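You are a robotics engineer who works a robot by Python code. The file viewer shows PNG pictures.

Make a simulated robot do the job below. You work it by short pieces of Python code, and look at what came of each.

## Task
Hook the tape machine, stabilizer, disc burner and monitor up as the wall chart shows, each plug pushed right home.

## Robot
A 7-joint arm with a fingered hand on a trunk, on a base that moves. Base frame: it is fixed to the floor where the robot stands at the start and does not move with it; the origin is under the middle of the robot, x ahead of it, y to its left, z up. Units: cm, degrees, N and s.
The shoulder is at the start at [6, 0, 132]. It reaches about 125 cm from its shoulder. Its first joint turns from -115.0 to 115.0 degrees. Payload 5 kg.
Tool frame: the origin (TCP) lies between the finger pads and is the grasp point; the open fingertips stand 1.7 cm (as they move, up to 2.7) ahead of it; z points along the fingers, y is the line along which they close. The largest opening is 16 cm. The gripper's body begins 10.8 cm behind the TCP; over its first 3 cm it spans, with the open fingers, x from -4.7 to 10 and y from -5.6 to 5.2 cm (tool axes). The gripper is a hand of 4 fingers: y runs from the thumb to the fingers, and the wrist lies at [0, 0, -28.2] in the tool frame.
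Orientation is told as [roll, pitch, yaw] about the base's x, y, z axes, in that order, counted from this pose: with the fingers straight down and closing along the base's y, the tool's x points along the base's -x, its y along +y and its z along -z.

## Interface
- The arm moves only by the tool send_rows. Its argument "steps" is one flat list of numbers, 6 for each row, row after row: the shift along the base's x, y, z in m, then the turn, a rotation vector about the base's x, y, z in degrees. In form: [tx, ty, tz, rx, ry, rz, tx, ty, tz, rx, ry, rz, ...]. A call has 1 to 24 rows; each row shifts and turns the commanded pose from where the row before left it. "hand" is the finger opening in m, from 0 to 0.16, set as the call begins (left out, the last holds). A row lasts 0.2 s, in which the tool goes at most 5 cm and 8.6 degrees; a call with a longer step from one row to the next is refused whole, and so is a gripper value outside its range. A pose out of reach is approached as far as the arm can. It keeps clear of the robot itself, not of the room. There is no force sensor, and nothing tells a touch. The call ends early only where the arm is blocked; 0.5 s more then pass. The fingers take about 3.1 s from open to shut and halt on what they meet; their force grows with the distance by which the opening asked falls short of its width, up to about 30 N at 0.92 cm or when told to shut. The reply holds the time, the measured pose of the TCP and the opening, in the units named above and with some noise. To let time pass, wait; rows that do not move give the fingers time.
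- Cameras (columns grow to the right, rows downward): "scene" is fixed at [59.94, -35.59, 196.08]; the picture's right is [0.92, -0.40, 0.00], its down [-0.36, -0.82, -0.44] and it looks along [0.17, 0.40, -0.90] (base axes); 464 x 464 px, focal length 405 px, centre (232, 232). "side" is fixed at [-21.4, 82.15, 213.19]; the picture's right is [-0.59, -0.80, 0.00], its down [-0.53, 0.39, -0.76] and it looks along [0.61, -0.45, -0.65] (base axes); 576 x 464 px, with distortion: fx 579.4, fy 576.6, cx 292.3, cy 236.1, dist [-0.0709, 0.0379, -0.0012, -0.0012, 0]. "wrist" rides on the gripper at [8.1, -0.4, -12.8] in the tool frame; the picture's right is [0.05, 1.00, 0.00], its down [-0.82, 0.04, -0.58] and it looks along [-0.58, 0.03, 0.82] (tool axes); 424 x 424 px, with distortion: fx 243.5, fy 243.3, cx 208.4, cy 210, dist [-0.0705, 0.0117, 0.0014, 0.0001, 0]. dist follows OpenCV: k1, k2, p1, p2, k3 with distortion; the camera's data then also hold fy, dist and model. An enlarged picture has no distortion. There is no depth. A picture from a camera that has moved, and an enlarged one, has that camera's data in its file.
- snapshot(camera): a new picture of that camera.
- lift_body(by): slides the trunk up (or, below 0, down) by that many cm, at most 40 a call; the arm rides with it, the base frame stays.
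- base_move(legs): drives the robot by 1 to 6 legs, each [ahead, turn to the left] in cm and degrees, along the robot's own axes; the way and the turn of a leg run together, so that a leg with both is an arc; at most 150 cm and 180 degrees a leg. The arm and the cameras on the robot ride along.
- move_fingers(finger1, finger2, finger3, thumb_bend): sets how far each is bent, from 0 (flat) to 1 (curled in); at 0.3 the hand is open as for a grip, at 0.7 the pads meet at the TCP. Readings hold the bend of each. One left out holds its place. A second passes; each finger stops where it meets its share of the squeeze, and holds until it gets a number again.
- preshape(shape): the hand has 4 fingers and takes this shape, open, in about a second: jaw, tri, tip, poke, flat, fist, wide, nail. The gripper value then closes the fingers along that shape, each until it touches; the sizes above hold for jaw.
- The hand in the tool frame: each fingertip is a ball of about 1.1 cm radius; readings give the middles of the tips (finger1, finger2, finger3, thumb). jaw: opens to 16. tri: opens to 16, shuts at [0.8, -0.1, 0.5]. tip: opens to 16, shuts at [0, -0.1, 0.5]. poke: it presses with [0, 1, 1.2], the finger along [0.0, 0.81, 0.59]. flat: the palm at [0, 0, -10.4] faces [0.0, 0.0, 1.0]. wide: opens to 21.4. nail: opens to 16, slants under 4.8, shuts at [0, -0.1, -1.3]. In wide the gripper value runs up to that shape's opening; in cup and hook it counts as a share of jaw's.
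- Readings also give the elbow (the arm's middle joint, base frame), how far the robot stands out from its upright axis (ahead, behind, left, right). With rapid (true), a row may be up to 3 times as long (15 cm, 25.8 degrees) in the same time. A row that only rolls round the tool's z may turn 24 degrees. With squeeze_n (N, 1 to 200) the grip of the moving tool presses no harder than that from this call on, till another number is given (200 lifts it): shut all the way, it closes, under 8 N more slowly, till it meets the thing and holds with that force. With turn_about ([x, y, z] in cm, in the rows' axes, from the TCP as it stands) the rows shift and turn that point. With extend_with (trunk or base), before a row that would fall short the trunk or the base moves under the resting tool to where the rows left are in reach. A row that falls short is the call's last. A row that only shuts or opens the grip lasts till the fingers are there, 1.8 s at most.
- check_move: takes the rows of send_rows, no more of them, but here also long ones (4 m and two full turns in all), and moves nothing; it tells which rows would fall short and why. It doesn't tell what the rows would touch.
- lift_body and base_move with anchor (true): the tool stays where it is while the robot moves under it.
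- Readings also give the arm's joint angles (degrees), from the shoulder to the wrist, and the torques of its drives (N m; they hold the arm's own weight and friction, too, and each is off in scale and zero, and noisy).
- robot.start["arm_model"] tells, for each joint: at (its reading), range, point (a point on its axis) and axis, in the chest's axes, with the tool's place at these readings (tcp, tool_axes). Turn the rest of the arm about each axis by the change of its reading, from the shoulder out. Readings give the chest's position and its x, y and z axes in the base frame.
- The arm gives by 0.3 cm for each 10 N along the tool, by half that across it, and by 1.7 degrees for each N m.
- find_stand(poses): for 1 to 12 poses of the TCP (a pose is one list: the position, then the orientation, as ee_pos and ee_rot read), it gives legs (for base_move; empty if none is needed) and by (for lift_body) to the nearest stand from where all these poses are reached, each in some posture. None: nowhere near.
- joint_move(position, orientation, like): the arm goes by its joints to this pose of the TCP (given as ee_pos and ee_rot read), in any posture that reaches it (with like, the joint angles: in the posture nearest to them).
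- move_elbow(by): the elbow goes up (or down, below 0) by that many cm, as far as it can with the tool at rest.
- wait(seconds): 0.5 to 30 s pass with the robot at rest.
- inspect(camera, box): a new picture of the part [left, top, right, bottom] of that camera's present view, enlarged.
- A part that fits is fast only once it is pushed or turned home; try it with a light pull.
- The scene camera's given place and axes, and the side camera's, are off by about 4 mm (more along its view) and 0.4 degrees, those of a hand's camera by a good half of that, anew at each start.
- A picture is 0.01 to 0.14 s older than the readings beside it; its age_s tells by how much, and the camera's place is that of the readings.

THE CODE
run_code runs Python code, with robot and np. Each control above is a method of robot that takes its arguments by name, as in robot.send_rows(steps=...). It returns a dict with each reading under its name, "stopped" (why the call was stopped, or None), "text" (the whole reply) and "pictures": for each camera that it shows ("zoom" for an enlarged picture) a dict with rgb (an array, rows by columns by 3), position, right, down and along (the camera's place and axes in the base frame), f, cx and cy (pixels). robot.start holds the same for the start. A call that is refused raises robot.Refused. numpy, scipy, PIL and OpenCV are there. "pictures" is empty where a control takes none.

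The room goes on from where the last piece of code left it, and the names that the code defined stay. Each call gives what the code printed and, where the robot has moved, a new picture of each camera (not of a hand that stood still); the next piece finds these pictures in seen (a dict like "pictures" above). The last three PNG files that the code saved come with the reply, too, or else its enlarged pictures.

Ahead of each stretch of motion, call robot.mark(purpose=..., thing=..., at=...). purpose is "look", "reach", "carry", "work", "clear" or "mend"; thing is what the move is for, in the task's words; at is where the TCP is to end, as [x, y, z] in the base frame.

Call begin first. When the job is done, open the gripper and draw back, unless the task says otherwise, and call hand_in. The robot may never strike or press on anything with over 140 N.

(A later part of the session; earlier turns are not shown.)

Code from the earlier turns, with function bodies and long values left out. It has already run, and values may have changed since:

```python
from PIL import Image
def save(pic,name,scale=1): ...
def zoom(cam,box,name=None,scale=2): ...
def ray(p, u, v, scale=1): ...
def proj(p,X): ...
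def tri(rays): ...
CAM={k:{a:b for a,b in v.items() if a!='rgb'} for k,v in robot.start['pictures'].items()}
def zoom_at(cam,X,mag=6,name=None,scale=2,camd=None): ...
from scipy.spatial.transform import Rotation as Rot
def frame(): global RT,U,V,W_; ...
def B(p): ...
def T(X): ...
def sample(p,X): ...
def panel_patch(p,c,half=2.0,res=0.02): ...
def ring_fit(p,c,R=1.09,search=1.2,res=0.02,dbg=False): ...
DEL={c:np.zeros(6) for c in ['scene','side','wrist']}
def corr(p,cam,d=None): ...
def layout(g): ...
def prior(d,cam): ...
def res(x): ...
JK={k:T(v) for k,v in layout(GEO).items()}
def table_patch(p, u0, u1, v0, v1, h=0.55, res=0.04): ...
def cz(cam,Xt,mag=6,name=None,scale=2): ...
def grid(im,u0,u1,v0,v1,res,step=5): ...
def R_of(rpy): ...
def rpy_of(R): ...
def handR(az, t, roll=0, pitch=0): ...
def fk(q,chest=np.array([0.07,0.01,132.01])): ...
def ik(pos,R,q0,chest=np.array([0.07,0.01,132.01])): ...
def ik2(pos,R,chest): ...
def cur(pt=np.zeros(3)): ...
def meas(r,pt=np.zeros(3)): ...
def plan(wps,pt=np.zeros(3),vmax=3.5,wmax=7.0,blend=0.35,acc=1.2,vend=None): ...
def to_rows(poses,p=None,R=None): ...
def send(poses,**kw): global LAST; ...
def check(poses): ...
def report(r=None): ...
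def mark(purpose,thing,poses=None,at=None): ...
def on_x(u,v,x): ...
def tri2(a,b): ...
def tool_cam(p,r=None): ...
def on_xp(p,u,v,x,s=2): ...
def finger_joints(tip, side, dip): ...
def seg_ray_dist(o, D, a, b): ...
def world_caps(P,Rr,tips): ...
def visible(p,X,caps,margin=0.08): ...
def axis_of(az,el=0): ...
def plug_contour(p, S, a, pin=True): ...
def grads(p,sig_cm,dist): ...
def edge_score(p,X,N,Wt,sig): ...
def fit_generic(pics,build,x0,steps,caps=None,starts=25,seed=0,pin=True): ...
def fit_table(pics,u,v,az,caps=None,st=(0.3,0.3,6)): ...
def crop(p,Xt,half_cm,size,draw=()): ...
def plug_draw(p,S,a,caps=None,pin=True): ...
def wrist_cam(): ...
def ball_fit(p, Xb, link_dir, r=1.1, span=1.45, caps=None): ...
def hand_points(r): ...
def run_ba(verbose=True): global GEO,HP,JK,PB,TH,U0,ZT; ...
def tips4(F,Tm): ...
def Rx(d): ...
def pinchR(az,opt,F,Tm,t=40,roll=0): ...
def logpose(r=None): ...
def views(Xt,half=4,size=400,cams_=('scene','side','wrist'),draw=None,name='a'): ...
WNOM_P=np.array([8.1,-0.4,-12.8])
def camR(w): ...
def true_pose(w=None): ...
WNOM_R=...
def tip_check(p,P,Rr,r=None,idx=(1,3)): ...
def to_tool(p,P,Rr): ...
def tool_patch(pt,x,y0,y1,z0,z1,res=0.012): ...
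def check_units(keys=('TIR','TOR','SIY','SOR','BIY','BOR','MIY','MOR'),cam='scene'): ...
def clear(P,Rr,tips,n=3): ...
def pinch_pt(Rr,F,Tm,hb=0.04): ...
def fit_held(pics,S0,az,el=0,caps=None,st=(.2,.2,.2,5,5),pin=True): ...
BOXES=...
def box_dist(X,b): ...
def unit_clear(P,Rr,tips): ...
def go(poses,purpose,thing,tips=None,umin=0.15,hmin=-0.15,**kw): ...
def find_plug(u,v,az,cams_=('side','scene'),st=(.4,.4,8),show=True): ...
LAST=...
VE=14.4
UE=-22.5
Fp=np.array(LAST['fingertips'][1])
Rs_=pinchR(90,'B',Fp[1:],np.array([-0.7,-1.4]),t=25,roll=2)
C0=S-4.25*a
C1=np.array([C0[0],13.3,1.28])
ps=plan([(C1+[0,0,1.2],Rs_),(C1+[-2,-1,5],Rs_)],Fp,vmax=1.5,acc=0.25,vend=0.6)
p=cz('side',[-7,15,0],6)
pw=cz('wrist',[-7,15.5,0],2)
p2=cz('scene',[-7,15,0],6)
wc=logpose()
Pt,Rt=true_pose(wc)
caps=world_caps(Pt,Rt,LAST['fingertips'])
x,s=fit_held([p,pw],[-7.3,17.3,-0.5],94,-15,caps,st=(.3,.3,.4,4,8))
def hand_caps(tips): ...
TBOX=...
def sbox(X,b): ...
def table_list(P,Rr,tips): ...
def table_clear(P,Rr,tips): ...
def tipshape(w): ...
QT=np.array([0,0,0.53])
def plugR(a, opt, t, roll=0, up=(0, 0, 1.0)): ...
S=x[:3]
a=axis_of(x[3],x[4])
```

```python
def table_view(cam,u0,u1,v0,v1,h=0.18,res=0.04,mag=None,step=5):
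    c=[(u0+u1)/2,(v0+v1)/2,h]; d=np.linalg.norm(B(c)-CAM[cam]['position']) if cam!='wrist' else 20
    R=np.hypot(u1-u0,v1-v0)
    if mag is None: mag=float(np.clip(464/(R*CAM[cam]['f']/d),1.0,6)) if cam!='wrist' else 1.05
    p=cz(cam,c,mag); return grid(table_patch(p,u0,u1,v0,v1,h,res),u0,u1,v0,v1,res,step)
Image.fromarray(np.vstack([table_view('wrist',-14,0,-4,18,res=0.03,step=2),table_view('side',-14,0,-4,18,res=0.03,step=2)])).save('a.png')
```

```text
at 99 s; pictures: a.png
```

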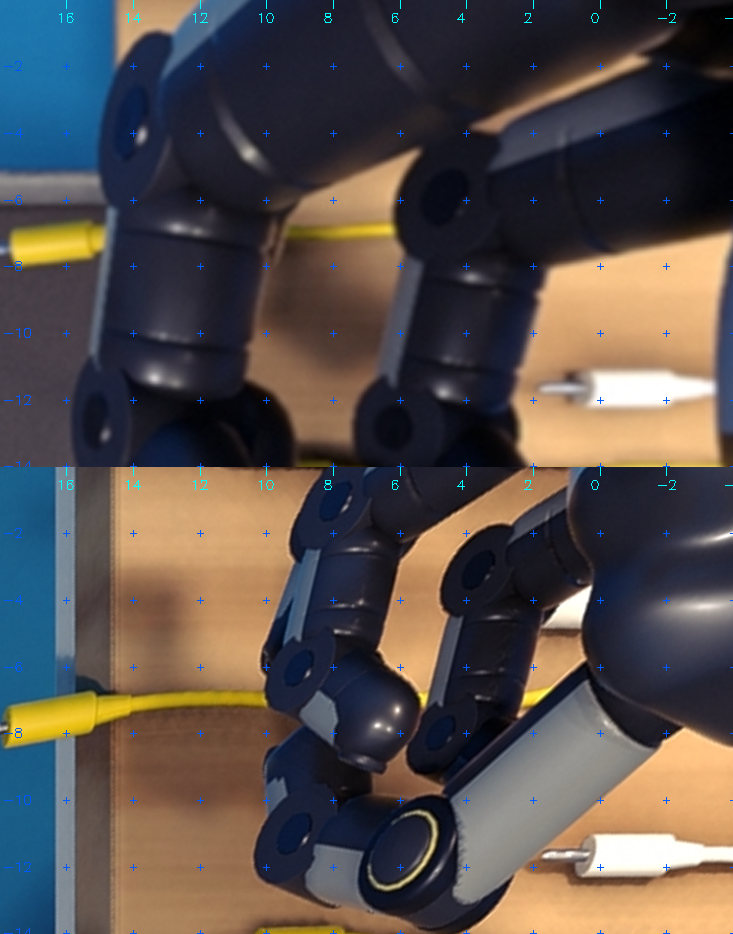

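```python
C0=np.array([-7.17,7.3,1.28]); C1=np.array([-7.2,13.2,1.28])
ps=plan([(C0+[0,0,1.5],Rs_),(C0,Rs_)],Fp,vmax=2.0,acc=0.6)
r=go(ps,'reach','inner yellow lead')
ps=plan([(C1,Rs_)],Fp,vmax=1.0,acc=0.4)
r=go(ps,'carry','inner yellow lead, over the table edge'); report()
p=cz('side',[-7,18,-2],6); ims=[crop(p,[-7,17,-1],7,500)]
ps=plan([(C1+[0,0,1.2],Rs_),(C1+[-3,2,6],Rs_)],Fp,vmax=1.5,acc=0.25,vend=0.6)
r=go(ps,'clear','inner yellow lead'); report()
p=cz('side',[-7,18,-2],6); pw=cz('wrist',[-7,19,-3],2)
Image.fromarray(np.hstack(ims+[crop(q,[-7,17,-2],7,500) for q in (p,pw)])).save('a.png')
```

```text
rows 7 least clearance (1.96, 'p1-tape') (0.24, 'd1')
rows 8 least clearance (1.96, 'p1-tape') (0.24, 'd1')
t 102.9 TCP [-10.36  13.63   0.49] err [ 0.1  -0.13  0.1 ] rot err [0.24 0.28 0.43] bend [1.0, 0.63, 1.0, 0.67] tips [[2.92, -2.46, -5.32], [-0.04, 3.18, -1.11], [-2.99, -2.55, -5.17], [-0.01, -0.85, -1.36]] 
 q [-1.1, 72.3, 22.5, 84.1, 7.5, 27.7, -9.7] tq [0.98, -45.27, 7.95, -7.48, 0.37, 0.12, -0.03] elbow [-35. -10.  63.] chest [-0.04, 0.04, 131.79]
rows 9 least clearance (1.99, 'p1-tape') (0.45, 'd1')
t 105.9 TCP [-13.34  15.66   6.24] err [ 0.12 -0.1  -0.15] rot err [0.24 0.28 0.43] bend [1.0, 0.63, 1.0, 0.66] tips [[2.92, -2.46, -5.32], [-0.04, 3.18, -1.11], [-2.99, -2.55, -5.17], [-0.01, -0.71, -1.43]] 
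 q [-1.2, 65.0, 23.6, 92.6, 8.6, 25.7, -7.6] tq [0.87, -43.6, 8.08, -8.02, 0.3, 0.2, -0.12] elbow [-37. -10.  69.] chest [-0.04, 0.04, 131.79]
at 106 s; pictures: scene, wrist, side, a.png
```

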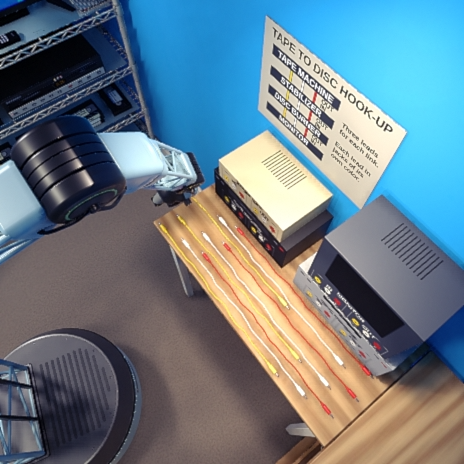

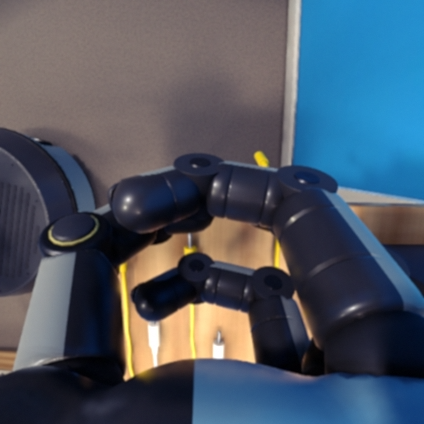

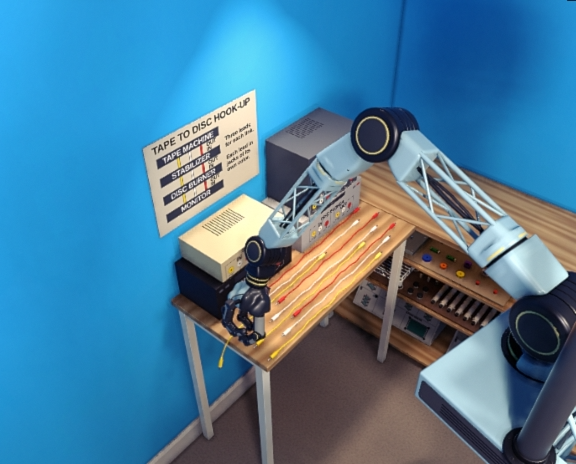

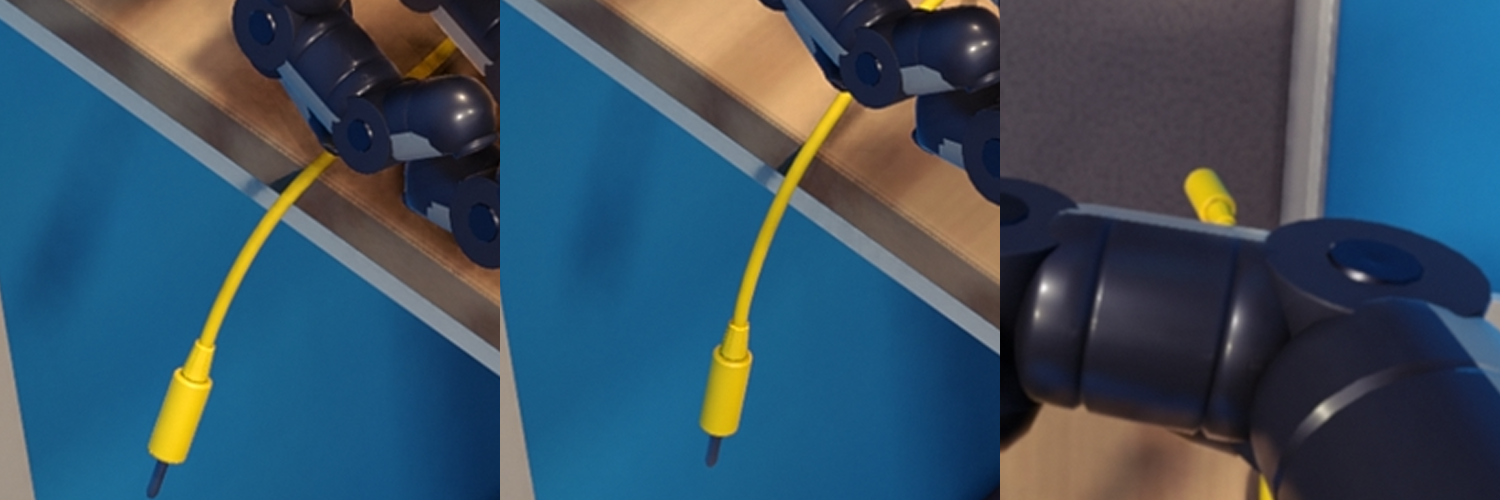

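```python
EST={}
def est_pose(r=None):
    # best guess of the hand's pose: mean of the reading and of the hand camera's place
    r=r or LAST; w=wrist_cam(); P1,R1=true_pose(w); P2,R2=meas(r)
    EST['P']=(P1+P2)/2; EST['R']=Rot.from_matrix([R1,R2]).mean().as_matrix(); EST['w']=w
    return EST['P'],EST['R']
def wpic(Xt,mag=2,P=None,Rr=None):
    P=EST['P'] if P is None else P; Rr=EST['R'] if Rr is None else Rr
    Rc=RT@Rr@WNOM_R; pose=dict(position=B(P+Rr@WNOM_P),right=Rc[:,0],down=Rc[:,1],along=Rc[:,2])
    c=dict(EST['w']); c.update(pose); p=dict(zoom_at('wrist',B(Xt),mag,camd=c)); p.update(pose); p.pop('dist',None)
    return corr(p,'wrist')
def pics_at(Xt,cams_=('side','wrist'),wmag=2.5): return [wpic(Xt,wmag) if c=='wrist' else cz(c,Xt,6) for c in cams_]
def axis2(a0,p,q):
    e1=np.cross(a0,[0,0,1.]) if abs(a0[2])<0.95 else np.cross(a0,[1.,0,0]); e1/=np.linalg.norm(e1); e2=np.cross(a0,e1)
    a=a0+np.tan(np.radians(p))*e1+np.tan(np.radians(q))*e2; return a/np.linalg.norm(a)
def fit3(pics,S0,a0,caps=None,sp=0.3,sa=6,pin=True,starts=25):
    a0=np.array(a0,float)/np.linalg.norm(a0)
    x,s=fit_generic(pics,lambda x:(x[:3],axis2(a0,x[3],x[4])),np.r_[S0,0,0],[sp]*3+[sa]*2,caps,pin=pin,starts=starts)
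    return x[:3],axis2(a0,x[3],x[4]),s
def azel(a): return np.round(np.degrees([np.arctan2(a[1],a[0]),np.arcsin(a[2])]),1)
def show_fit(pics,S,a,caps=None,half=3.5,size=420,name='a',pin=True,extra=()):
    Image.fromarray(np.hstack([crop(q,S-0.8*a,half,size,[(plug_draw(q,S,a,caps,pin),(0,255,0))]+list(extra)) for q in pics])).save(name+'.png')
def crop_px(p,Xt,half_cm,size,x,y):
    c=proj(p,B(Xt))[0]; s=size/(2*half_cm*p['f']/np.linalg.norm(B(Xt)-p['position'])); return c+(np.array([x,y])-size/2)/s
# first guess from the last pictures
o1=crop_px(p,[-7,17,-2],7,500,219,428); o2=crop_px(pw,[-7,17,-2],7,500,200,177)
X,e=tri([ray(p,*o1),ray(pw,*o2)]); S0=T(X); print(S0,e)
Pt,Rt=est_pose(); caps=world_caps(Pt,Rt,LAST['fingertips'])
pics=pics_at(S0); S,a,s=fit3(pics,S0,axis_of(95,-70),caps,0.3,8); print(S,azel(a),s); show_fit(pics,S,a,caps)
for opt in 'AB':
    for t in (52,58,65):
        Rg=plugR(a,opt,t,0,up=(0,1,0)); P=S-1.8*a-Rg@QT
        print(opt,t,table_list(P,Rg,tipshape(2.5))[:3],unit_clear(P,Rg,tipshape(2.5)),Rg[:,2])
```

```text
[-7.32 19.16 -7.45] [0.02, 0.02]
[-7.16 18.97 -7.64] [ 90.5 -68.9] 59.71790509624014
A 52 [(0.61, 'd0'), (1.09, 'm0'), (2.37, 'p0')] (5.53, 'cam-tape') [-0.   -0.29 -0.96]
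A 58 [(0.38, 'd0'), (0.58, 'm0'), (1.62, 'p0')] (5.0, 'cam-tape') [-0.   -0.19 -0.98]
A 65 [(0.01, 'm0'), (0.04, 'd0'), (0.76, 'p0')] (4.61, 'body-tape') [-0.   -0.07 -1.  ]
B 52 [(0.64, 'd2'), (1.09, 'm2'), (2.34, 'p2')] (4.58, 'm2-tape') [-0.   -0.29 -0.96]
B 58 [(0.39, 'd2'), (0.58, 'm2'), (1.59, 'p2')] (4.12, 'm2-tape') [-0.   -0.19 -0.98]
B 65 [(0.01, 'm2'), (0.04, 'd2'), (0.72, 'p2')] (3.51, 'p2-tape') [-0.   -0.07 -1.  ]
at 106 s; pictures: a.png
```

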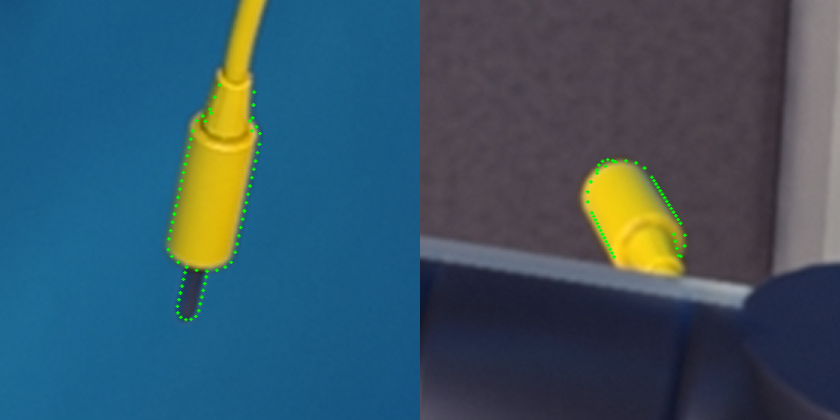

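```python
Rg=plugR(a,'B',55,3,up=(0,1,0)); Pq=S-1.8*a
Pre=Pq-9*Rg[:,2]+np.array([0,0.5,0]); print(Pre)
ps=plan([(Pre+[-1,0,2.5],Rg)],QT,vmax=2.5,acc=0.9)
print(table_list(*ps[-1],tipshape(16))[:2],unit_clear(*ps[-1],tipshape(16)))
r=go(ps,'reach','left plug of the inner yellow lead')
r=robot.preshape(shape='tip'); LAST=r; print(r['clock'],r['bend'],r['fingertips'])
ps=plan([(Pq-3.5*Rg[:,2],Rg)],QT,vmax=0.8,acc=0.4)
print([table_list(*q,tipshape(8))[0] for q in ps][-3:])
r=go(ps,'reach','left plug of the inner yellow lead',tips=tipshape(4),hand=0.026); report()
r=robot.wait(seconds=0.6); LAST=r; report()
Pt,Rt=est_pose(); caps=world_caps(Pt,Rt,LAST['fingertips'])
pics=pics_at(S,wmag=3); S,a,s=fit3(pics,S,a,caps,0.2,4); print(S,azel(a),s); show_fit(pics,S,a,caps,half=4.5,size=550)
```

```text
[-7.4  20.97  2.77]
[(6.75, 'd3'), (7.7, 'd1')] (7.05, 'd2-tape')
rows 8 least clearance (5.16, 'p1-tape') (6.33, 'd1')
108.8 [0.12, 0.31, 0.11, 0.31] [[3.0, 11.41, -0.53], [0.04, 8.76, 0.74], [-2.96, 11.36, -0.69], [0.0, -8.76, 0.6]]
[(2.31, 'd2'), (1.98, 'd2'), (1.85, 'd2')]
rows 12 least clearance (5.23, 'd2-tape') (1.85, 'd2')
t 111.7 TCP [-7.18 19.32 -2.17] err [ 0.08  0.04 -0.12] rot err [0.27 0.31 0.04] bend [0.04, 0.67, 0.04, 0.61] tips [[2.97, 12.35, -1.35], [0.03, 1.74, 0.58], [-3.01, 12.16, -1.33], [0.01, -2.79, 0.33]] 
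 q [-38.2, 75.8, -7.7, 68.7, -8.6, 40.0, 26.3] tq [0.26, -49.85, -2.44, -10.69, -0.38, 0.09, 0.09] elbow [-38.  19.  60.] chest [-0.04, 0.06, 131.75]
t 112.3 TCP [-7.19 19.33 -2.17] err [ 0.08  0.05 -0.12] rot err [0.27 0.21 0.06] bend [0.02, 0.64, 0.01, 0.63] tips [[3.01, 12.35, -1.53], [0.05, 2.31, 0.65], [-3.06, 12.49, -1.54], [-0.03, -2.58, 0.43]] 
 q [-38.3, 75.8, -7.8, 68.7, -8.6, 40.0, 26.3] tq [1.08, -49.6, -2.22, -10.77, -0.39, 0.12, 0.04] elbow [-38.  18.  60.] chest [-0.03, 0.06, 131.75]
[-7.12 18.95 -7.66] [ 95.5 -67.1] 58.31161620525318
at 112 s; pictures: scene, wrist, side, a.png
```

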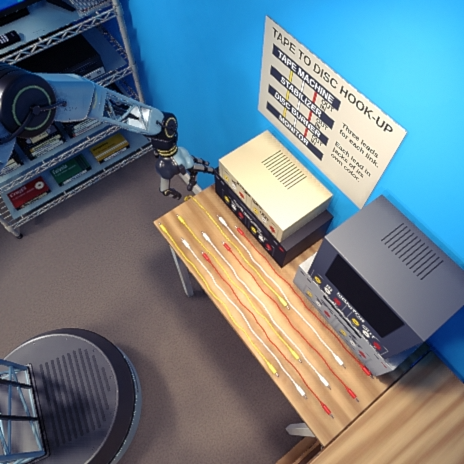

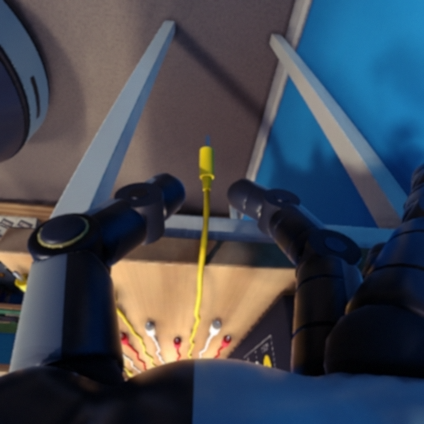

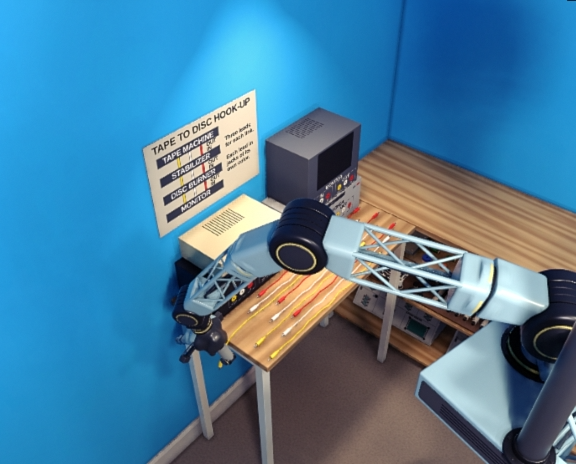

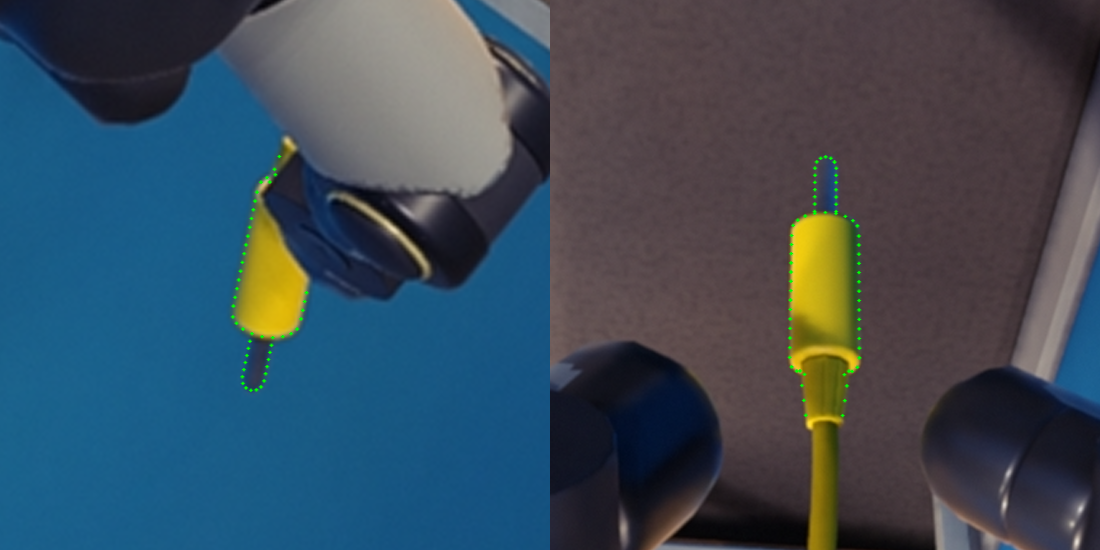

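```python
def tip_check(p,P,Rr,r=None,idx=(1,3),rad={1:1.1,3:1.3}):
    r=r or LAST; dr=[]; out=[]
    for i in idx:
        tp=np.array(r['fingertips'][i],float); tp[0]=0; J=finger_joints(tp,1 if i==1 else -1,20); Xb=B(P+Rr@tp)
        C,s,pts=ball_fit(p,Xb,RT@Rr@(J[3]-J[2]),rad[i],span=1.3); print(' tip',i,'seen off by (tool axes)',Rr.T@(T(C)-T(Xb)),round(s,1)); dr.append((pts,(255,0,255)))
    return dr
pw=wpic(Pt+Rt@QT,2)
dr=tip_check(pw,Pt,Rt); dr=tip_check(pw,Pt,Rt,rad={1:1.05,3:1.24})
Image.fromarray(crop(pw,Pt+Rt@QT,4.5,600,dr)).save('b.png')
print('plug in tool',Rt.T@(S-1.8*a-Pt),Rt.T@a)
```

```text
tip 1 seen off by (tool axes) [-0.05  0.21 -0.07] 14.9
 tip 3 seen off by (tool axes) [-0.12  0.   -0.07] 18.1
 tip 1 seen off by (tool axes) [-0.03  0.16 -0.05] 16.4
 tip 3 seen off by (tool axes) [-0.05  0.01 -0.03] 17.2
plug in tool [-0.09  0.06  3.98] [ 0.59 -0.03  0.8 ]
at 112 s; pictures: b.png
```

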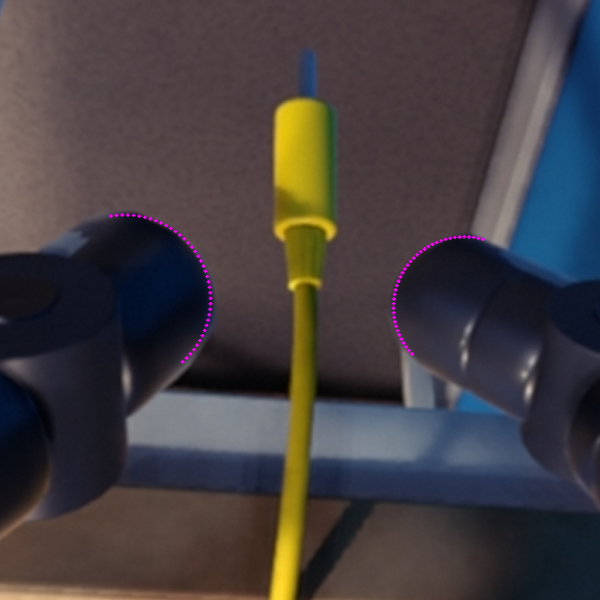

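```python
DEL['wrist'][0]-=0.09
Pc,Rc=cur(); d=Rt@np.array([-0.05,-0.03,3.49])
ps=plan([(Pc+d,Rc)],vmax=1.2,acc=0.5)
r=go(ps,'reach','left plug of the inner yellow lead',hand=0.02); report()
r=robot.send_rows(steps=[0]*6,hand=0.0,squeeze_n=20); LAST=r; report(); print(r['grip_width'])
def held(show=True,cams_=('side','wrist'),sp=0.15,sa=5,name='a',pin=True):
    global HS,HA
    Pt,Rt=est_pose(); caps=world_caps(Pt,Rt,LAST['fingertips']); S0=Pt+Rt@HS
    pics=pics_at(S0,cams_,3); S,a,s=fit3(pics,S0,Rt@HA,caps,sp,sa,pin=pin)
    HS=Rt.T@(S-Pt); HA=Rt.T@a; F=np.array(LAST['fingertips'][1]); Tm=np.array(LAST['fingertips'][3]); F[0]=Tm[0]=0
    M=Tm+(F-Tm)*1.85/3.5; g=(HS-M)@HA; off=HS-g*HA-M
    print('held: shoulder',HS,'axis',HA,'tilt',round(np.degrees(np.arctan2(HA[2],abs(HA[0]))),1),'yaw',round(np.degrees(np.arcsin(HA[1])),1),'g',round(g,2),'off the pinch line',off,'score',round(s,1),'| world',S,azel(a))
    if show: show_fit(pics,S,a,caps,name=name,pin=pin)
    return pics,S,a
HA=Rt.T@a; HS=QT+1.8*HA
_=held()
```

```text
rows 5 least clearance (4.8, 'm2-tape') (1.02, 'd2')
t 113.6 TCP [-7.16 18.43 -5.59] err [ 0.05  0.02 -0.16] rot err [0.27 0.31 0.04] bend [0.02, 0.65, 0.02, 0.65] tips [[3.02, 12.45, -1.5], [0.13, 2.05, 0.57], [-3.0, 12.43, -1.52], [0.03, -2.32, 0.43]] 
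 q [-37.6, 79.1, -7.8, 66.3, -8.6, 39.0, 26.2] tq [0.21, -49.63, -2.52, -10.45, -0.39, 0.08, -0.01] elbow [-37.  18.  57.] chest [-0.03, 0.06, 131.76]
t 115.1 TCP [-7.17 18.45 -5.57] err [ 0.05  0.04 -0.14] rot err [0.27 0.21 0.06] bend [0.13, 0.69, 0.13, 0.68] tips [[3.02, 11.07, -0.28], [0.09, 1.29, 0.45], [-3.01, 11.24, -0.37], [0.01, -1.49, 0.29]] 
 q [-37.6, 79.1, -7.8, 66.4, -8.6, 39.0, 26.2] tq [1.05, -49.02, -2.4, -10.8, -0.35, 0.09, -0.01] elbow [-37.  18.  57.] chest [-0.03, 0.06, 131.75]
0.85
held: shoulder [ 1.01 -0.12  1.79] axis [ 0.62 -0.05  0.78] tilt 51.8 yaw -3.0 g 1.74 off the pinch line [-0.07 -0.01  0.05] score 33.7 | world [-7.25 18.94 -7.53] [ 98.7 -65.4]
at 115 s; pictures: scene, wrist, side, a.png
```

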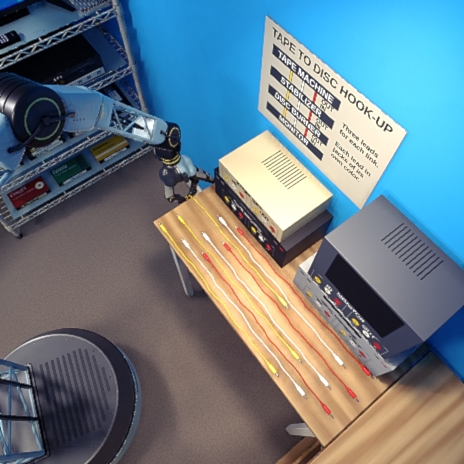

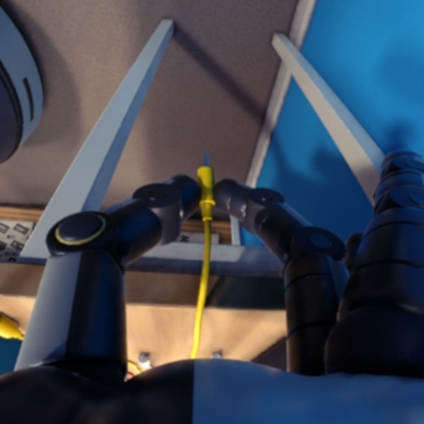

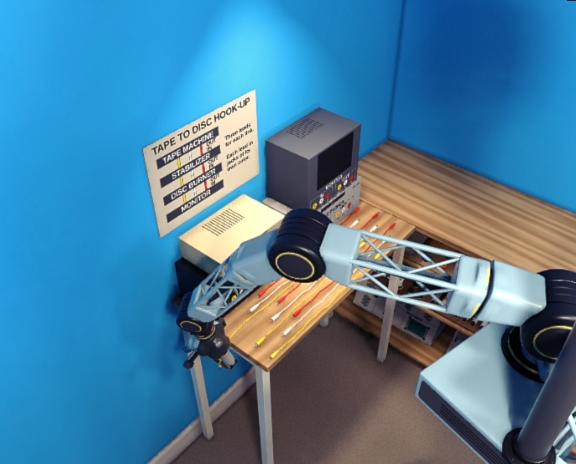

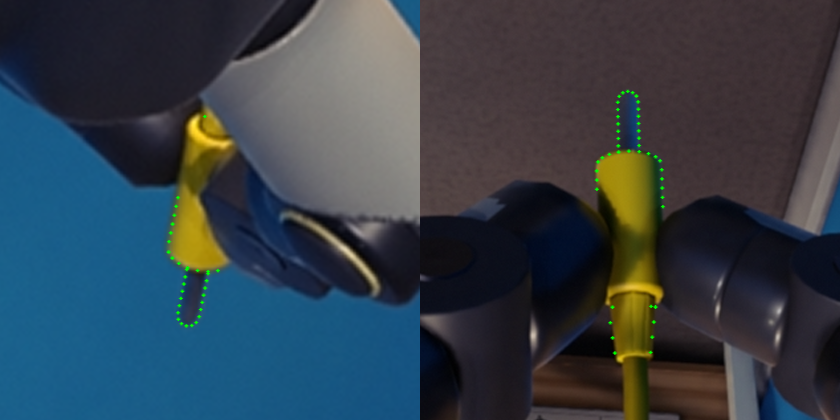

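```python
def heldR(az,el,roll=0,opt=None):
    # the hand's orientation that gives the held plug this heading; roll + lifts the finger side
    a=axis_of(az,el); at=HA/np.linalg.norm(HA)
    ut=np.array([0,0,-1.]); ut=ut-(ut@at)*at; ut/=np.linalg.norm(ut)      # the side the hand leans over
    up=np.array([-np.cos(np.radians(az))*np.sin(np.radians(el)),-np.sin(np.radians(az))*np.sin(np.radians(el)),np.cos(np.radians(el))])
    R=np.stack([a,up,np.cross(a,up)],1)@np.stack([at,ut,np.cross(at,ut)],1).T
    return Rot.from_rotvec(a*np.radians(roll)*np.sign(np.cross(a,R[:,1])@up)).as_matrix()@R
def seq_ik(poses):
    q=np.array(LAST['joint angles']); out=[]
    for P,Rr in poses: q,e=ik(B(P),RT@Rr,q); out.append((q.round(0),round(e,2)))
    return out
ps=plan([([-8.5,21,3],heldR(90,-45)),([-13,14,23],heldR(70,-10)),([-9,-10,47],heldR(35,0)),([-8,-27,61],heldR(10,0))],QT,vmax=4.9,wmax=8.3,acc=1.6,blend=0.45)
print(len(ps)); print(check(ps))
print(min(unit_clear(p,R_,LAST['fingertips']) for p,R_ in ps),min(table_clear(p,R_,LAST['fingertips']) for p,R_ in ps))
```

```text
21
every row is in reach
fingertips at the last pose, as now bent (base frame): [[90.0, -17.1, 143.1], [85.3, -8.2, 140.9], [86.4, -18.2, 138.5], [84.2, -5.7, 141.3]]
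(0.11, 'd2-tape') (0.8, 'd2')
at 115 s; pictures: scene, wrist, side
```

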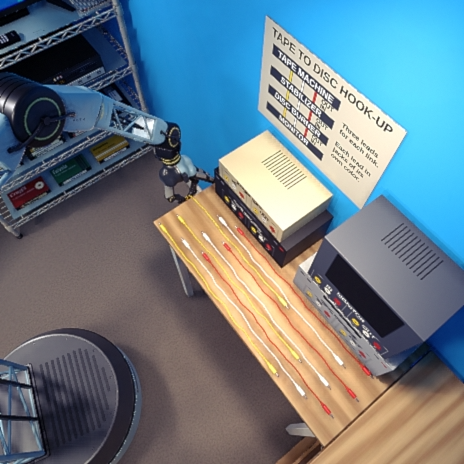

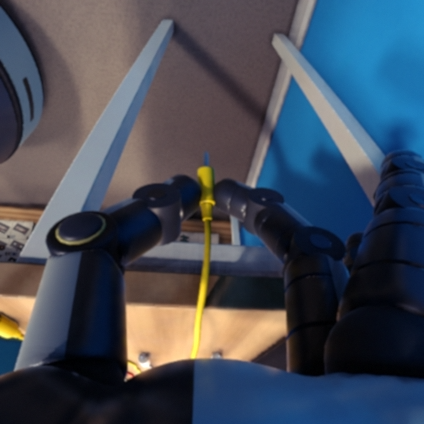

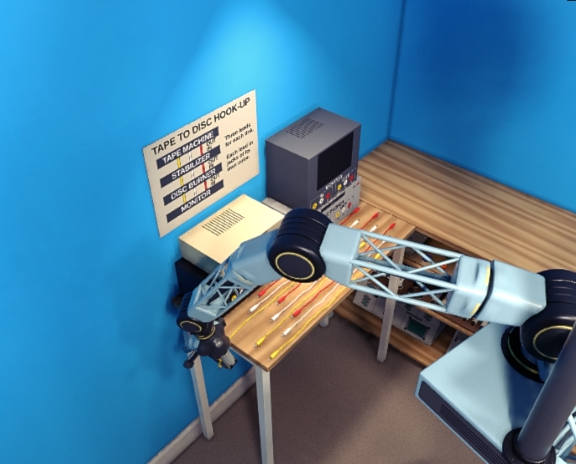

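```python
ps=plan([([-10,22.5,2],heldR(90,-45)),([-15,20,14],heldR(78,-20))],QT,vmax=3.5,wmax=8,acc=1.2,blend=0.45,vend=1.0)
r=go(ps,'carry','left plug of the inner yellow lead',umin=1.0); report(); print(r['grip_width'])
_=held()
```

```text
rows 9 least clearance (4.23, 'd2-tape') (0.98, 'd2')
t 117.4 TCP [-14.98  19.68  14.28] err [ 0.08 -0.05 -0.17] rot err [-0.05  0.07  0.01] bend [0.19, 0.69, 0.27, 0.68] tips [[2.96, 10.15, 0.31], [0.09, 1.29, 0.45], [-2.97, 9.55, 0.51], [0.01, -1.49, 0.29]] 
 q [4.0, 58.4, 31.3, 102.9, 16.7, 17.4, -0.3] tq [0.25, -40.64, 9.81, -7.6, 0.27, 0.03, -0.08] elbow [-40. -13.  75.] chest [-0.04, 0.02, 131.84]
0.79
held: shoulder [ 1.07 -0.11  1.83] axis [ 0.65 -0.05  0.76] tilt 49.5 yaw -3.0 g 1.8 off the pinch line [-0.1   0.01  0.09] score 35.3 | world [-14.61  21.5   13.33] [ 77.9 -17.7]
at 118 s; pictures: scene, wrist, side, a.png
```

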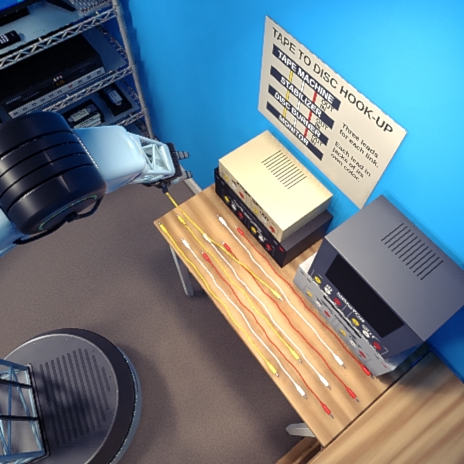

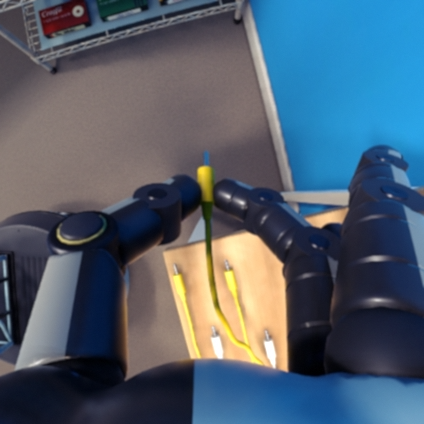

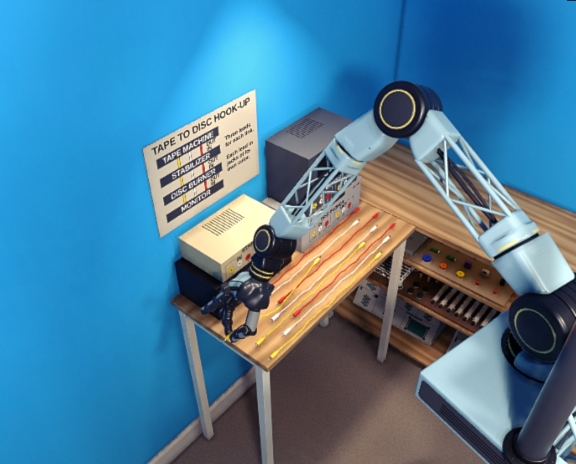

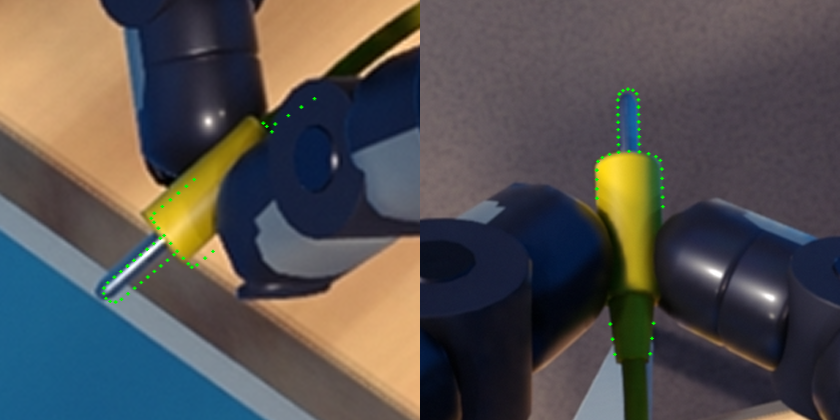

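```python
for s in (0.7,1.0):
    r=robot.wait(seconds=s); LAST=r; print(r['clock'],r['shape'],r['bend'],r['fingertips'],r['grip_width'])
```

```text
118.4 tip [0.19, 0.69, 0.27, 0.68] [[2.96, 10.15, 0.31], [0.09, 1.29, 0.45], [-2.97, 9.55, 0.51], [0.01, -1.49, 0.29]] 0.79
119.4 tip [0.19, 0.69, 0.27, 0.68] [[2.96, 10.15, 0.31], [0.09, 1.29, 0.45], [-2.97, 9.55, 0.51], [0.01, -1.49, 0.29]] 0.79
at 119 s; pictures: scene, wrist, side
```

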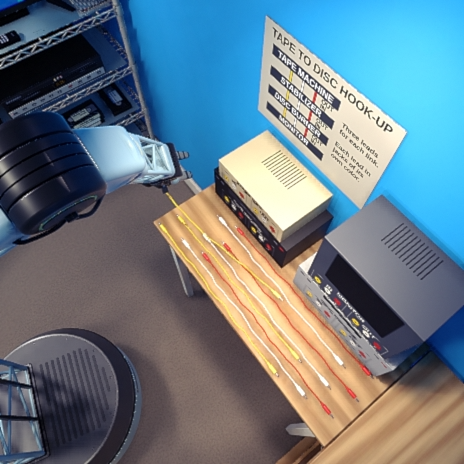

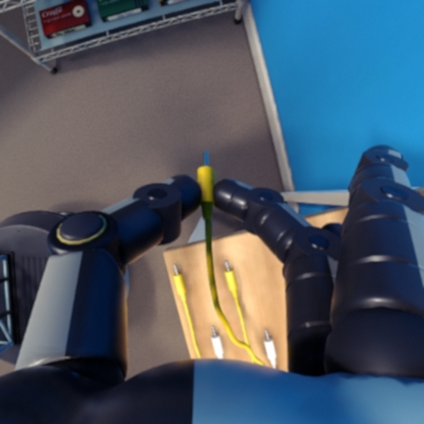

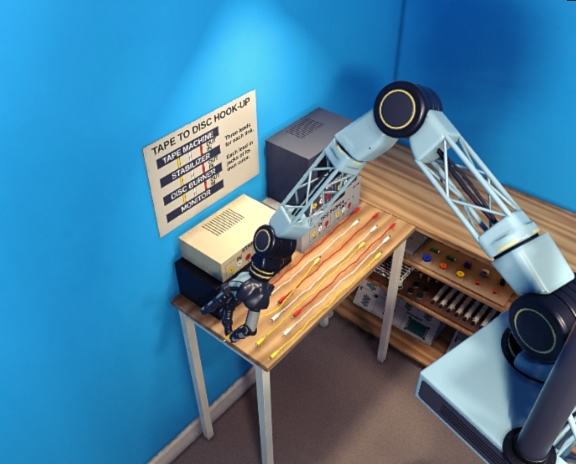

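```python
mark('carry','left plug of the inner yellow lead')
r=robot.send_rows(steps=[0]*6,hand=0.0035); LAST=r; print(r['clock'],r['shape'],r['bend'],r['fingertips'],r['grip_width'])
r=robot.wait(seconds=0.8); LAST=r; print(r['clock'],r['shape'],r['bend'],r['fingertips'],r['grip_width'])
```

```text
120.1 tip [0.19, 0.69, 0.27, 0.68] [[2.96, 10.15, 0.31], [-0.07, 1.32, 0.58], [-2.97, 9.55, 0.51], [0.01, -1.49, 0.29]] 0.79
120.9 tip [0.19, 0.69, 0.27, 0.68] [[2.96, 10.15, 0.31], [-0.07, 1.32, 0.58], [-2.97, 9.55, 0.51], [0.01, -1.49, 0.29]] 0.76
at 121 s; pictures: scene, wrist, side
```

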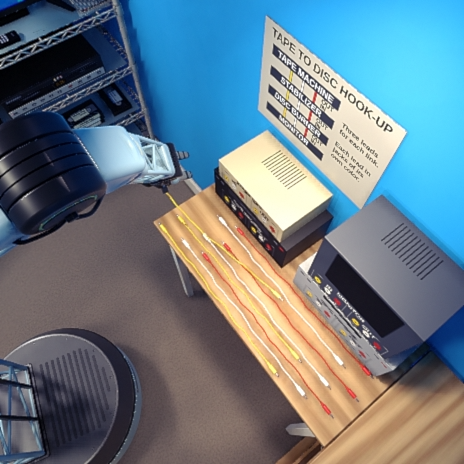

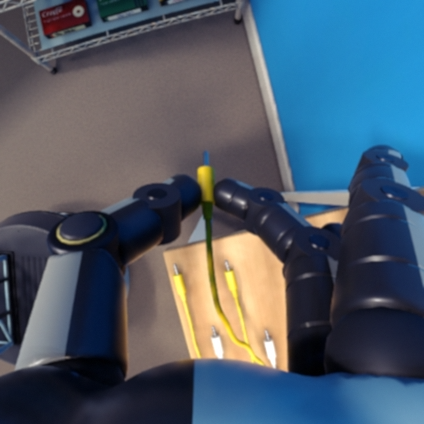

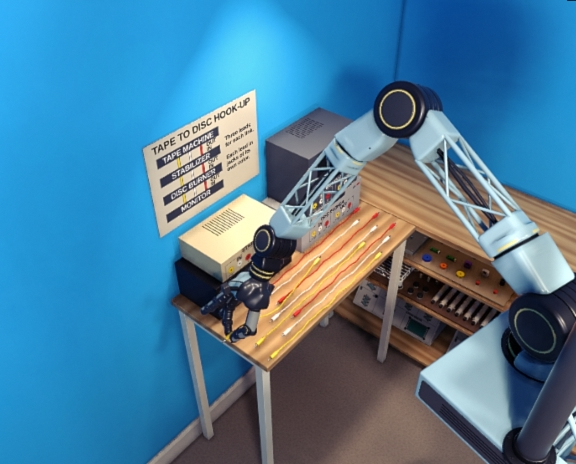

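```python
import inspect as _insp
print({k:(v if k!='text' and k!='pictures' else '') for k,v in LAST.items()})
print(JK)
print(BOXES,TBOX)
print(HS,HA)
for c in ['scene','side','wrist']:
    p=robot.snapshot(camera=c)['pictures'][c]
    from PIL import Image
    Image.fromarray(p['rgb']).resize((p['rgb'].shape[1]*2,p['rgb'].shape[0]*2),Image.LANCZOS).save(f'/tmp/s_{c}.png')
```

```text
{'stopped': None, 'text': '', 'clock': 120.9, 'ee_pos': [66.88, 36.74, 94.33], 'ee_rot': [-3.3, 31.6, -94.0], 'grip_width': 0.76, 'shape': 'tip', 'bend': [0.19, 0.69, 0.27, 0.68], 'fingertips': [[2.96, 10.15, 0.31], [-0.07, 1.32, 0.58], [-2.97, 9.55, 0.51], [0.01, -1.49, 0.29]], 'joint angles': [4.0, 58.5, 31.4, 102.8, 16.7, 17.6, -0.3], 'joint torques': [0.85, -40.89, 9.24, -7.77, 0.18, 0.07, -0.09], 'elbow': [50.47, -1.0, 154.99], 'trunk travel left (down, up)': [-67.4, 31.6], 'robot x, y, heading': [0.05, 0.01, 0.2], 'stands out': [78.8, 31.0, 40.8, 35.0], 'chest position': [-0.03, 0.04, 131.84], 'chest axes': [[1.0, 0.0, -0.0001], [0.0, 1.0, -0.0001], [0.0001, 0.0001, 1.0]], 'pictures': ''}
{'TIY': array([0. , 4.4, 5. ]), 'TIW': array([0.  , 0.81, 5.  ]), 'TIR': array([ 0.  , -2.78,  5.  ]), 'TOY': array([-0.  , -9.17,  5.  ]), 'TOW': array([  0.  , -12.76,   5.  ]), 'TOR': array([  0.  , -16.35,   5.  ]), 'SIY': array([ 0.  ,  4.4 , 16.97]), 'SIW': array([ 0.  ,  0.81, 16.97]), 'SIR': array([ 0.  , -2.78, 16.97]), 'SOY': array([-0.  , -9.17, 16.97]), 'SOW': array([  0.  , -12.76,  16.97]), 'SOR': array([  0.  , -16.35,  16.97]), 'BIY': array([  0. , -34.5,   5. ]), 'BIW': array([  0.  , -38.09,   5.  ]), 'BIR': array([  0.  , -41.69,   5.  ]), 'BOY': array([  0.  , -48.07,   5.  ]), 'BOW': array([  0.  , -51.66,   5.  ]), 'BOR': array([  0.  , -55.26,   5.  ]), 'MIY': array([  0.  ,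 -34.5 ,  16.96]), 'MIW': array([  0.  , -38.09,  16.96]), 'MIR': array([  0.  , -41.69,  16.96]), 'MOY': array([  0.  , -48.07,  16.96]), 'MOW': array([  0.  , -51.66,  16.96]), 'MOR': array([  0.  , -55.26,  16.96])}
{'tape': ([0, -22.4, 0], [24, 11, 12.1]), 'stab': ([0, -19.9, 12], [22, 8.3, 21.3]), 'burner': ([0, -62, 0], [24, -27.5, 12.1]), 'monitor': ([0, -59.3, 12], [24, -30.6, 36.6]), 'wall': ([21, -200, -80], [40, 200, 200])} [([-22.5, -66, -2.6], [21, 14.4, 0]), ([-20.0, -64, -8], [19, 11.9, -2.5]), ([-120, -130, -80], [21, -66, 0.5]), ([-21.5, 8.4, -80], [-16.5, 13.4, -2]), ([-21.5, -65, -80], [-16.5, -60, -2])]
[ 1.07 -0.11  1.83] [ 0.65 -0.05  0.76]
at 121 s; pictures: s_scene.png, s_side.png, s_wrist.png
```

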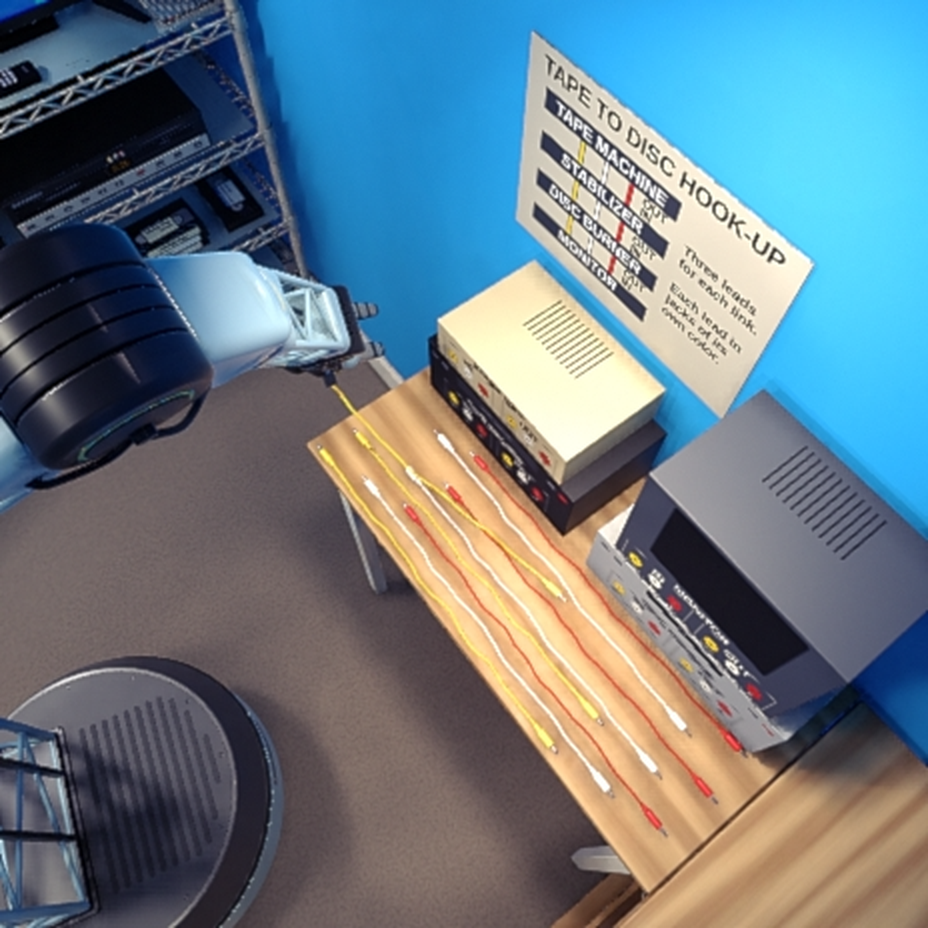

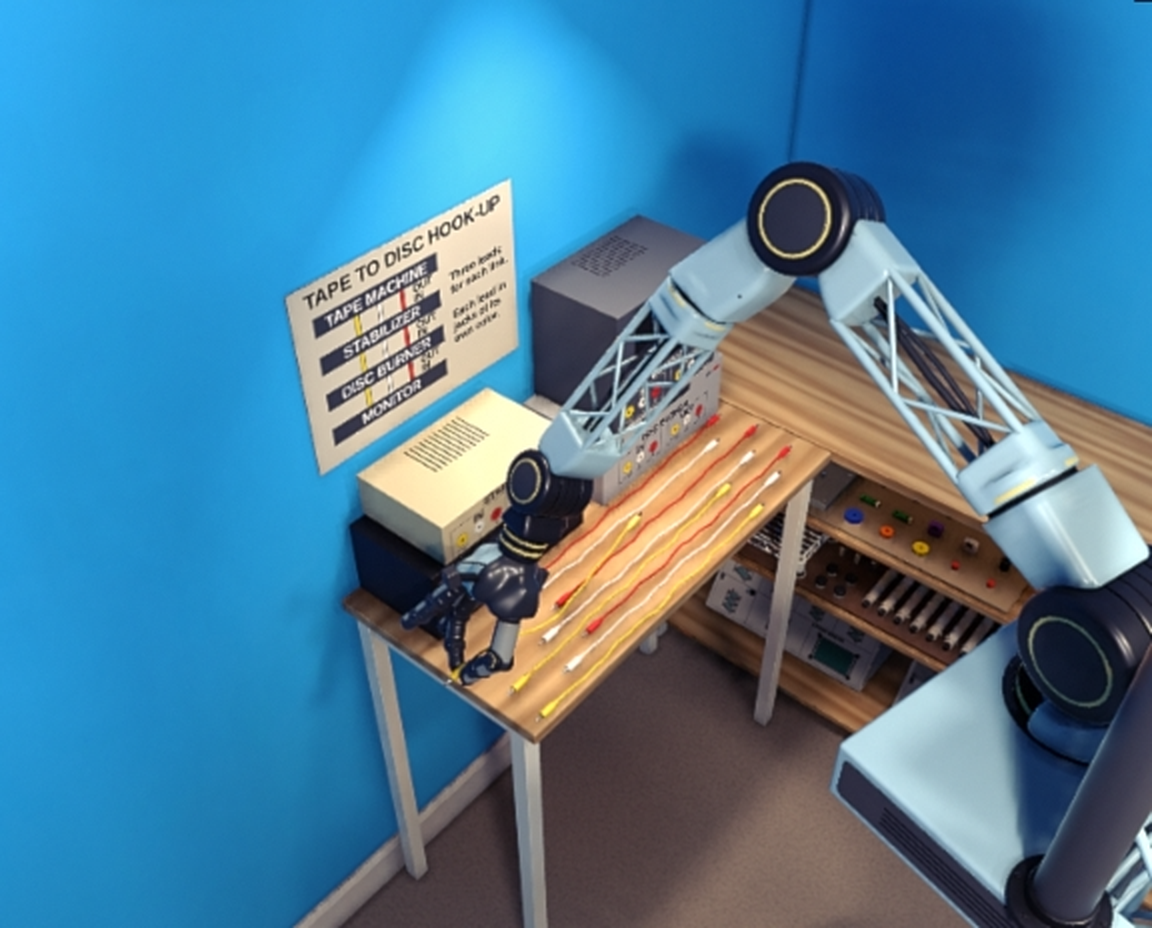

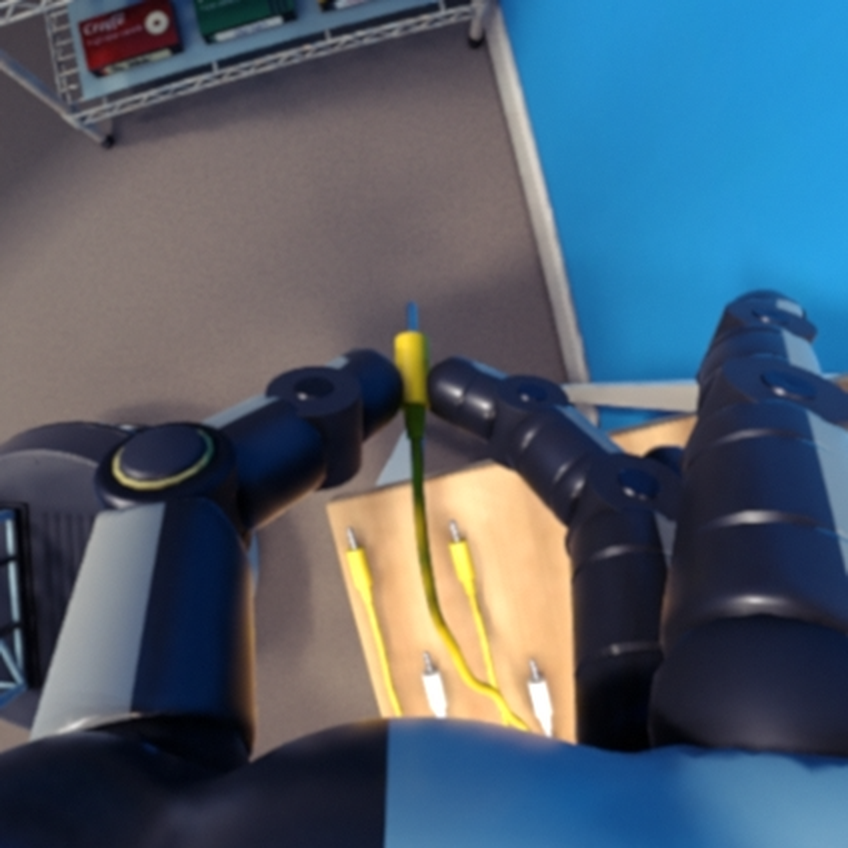

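```python
mark('carry','yellow lead')
r=robot.move_fingers(finger1=0.0,finger3=0.0); LAST=r
print(r['text']); report(r)
pics,S,a=held()
```

```text
clock: 121.9
ee_pos: [66.88, 36.74, 94.33]
ee_rot: [-3.3, 31.6, -94.0]
grip_width: 11.02
shape: fingers
bend: [0.16, 0.69, 0.05, 0.68]
fingertips: [[2.97, 10.62, -0.08], [-0.07, 1.32, 0.58], [-3.03, 12.07, -1.14], [0.01, -1.49, 0.29]]
joint angles: [4.0, 58.5, 31.4, 102.8, 16.7, 17.6, -0.3]
joint torques: [0.59, -41.09, 9.66, -7.64, 0.23, 0.08, -0.06]
elbow: [50.47, -1.0, 154.99]
trunk travel left (down, up): [-67.4, 31.6]
robot x, y, heading: [0.05, 0.01, 0.2]
stands out: [80.4, 31.0, 40.6, 35.0]
chest position: [-0.03, 0.04, 131.84]
chest axes: [[1.0, 0.0, -0.0001], [0.0, 1.0, -0.0001], [0.0001, 0.0001, 1.0]]
t 121.9 TCP [-14.98  19.72  14.23] err [ 0.08 -0.01 -0.22] rot err [0.1  0.21 0.12] bend [0.16, 0.69, 0.05, 0.68] tips [[2.97, 10.62, -0.08], [-0.07, 1.32, 0.58], [-3.03, 12.07, -1.14], [0.01, -1.49, 0.29]] 
 q [4.0, 58.5, 31.4, 102.8, 16.7, 17.6, -0.3] tq [0.59, -41.09, 9.66, -7.64, 0.23, 0.08, -0.06] elbow [-40. -13.  75.] chest [-0.03, 0.04, 131.84]
held: shoulder [ 1.06 -0.12  1.83] axis [ 0.62 -0.06  0.79] tilt 51.9 yaw -3.6 g 1.76 off the pinch line [-0.02 -0.01  0.01] score 37.5 | world [-14.63  21.54  13.3 ] [ 78.7 -20. ]
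at 122 s; pictures: scene, wrist, side, a.png
```

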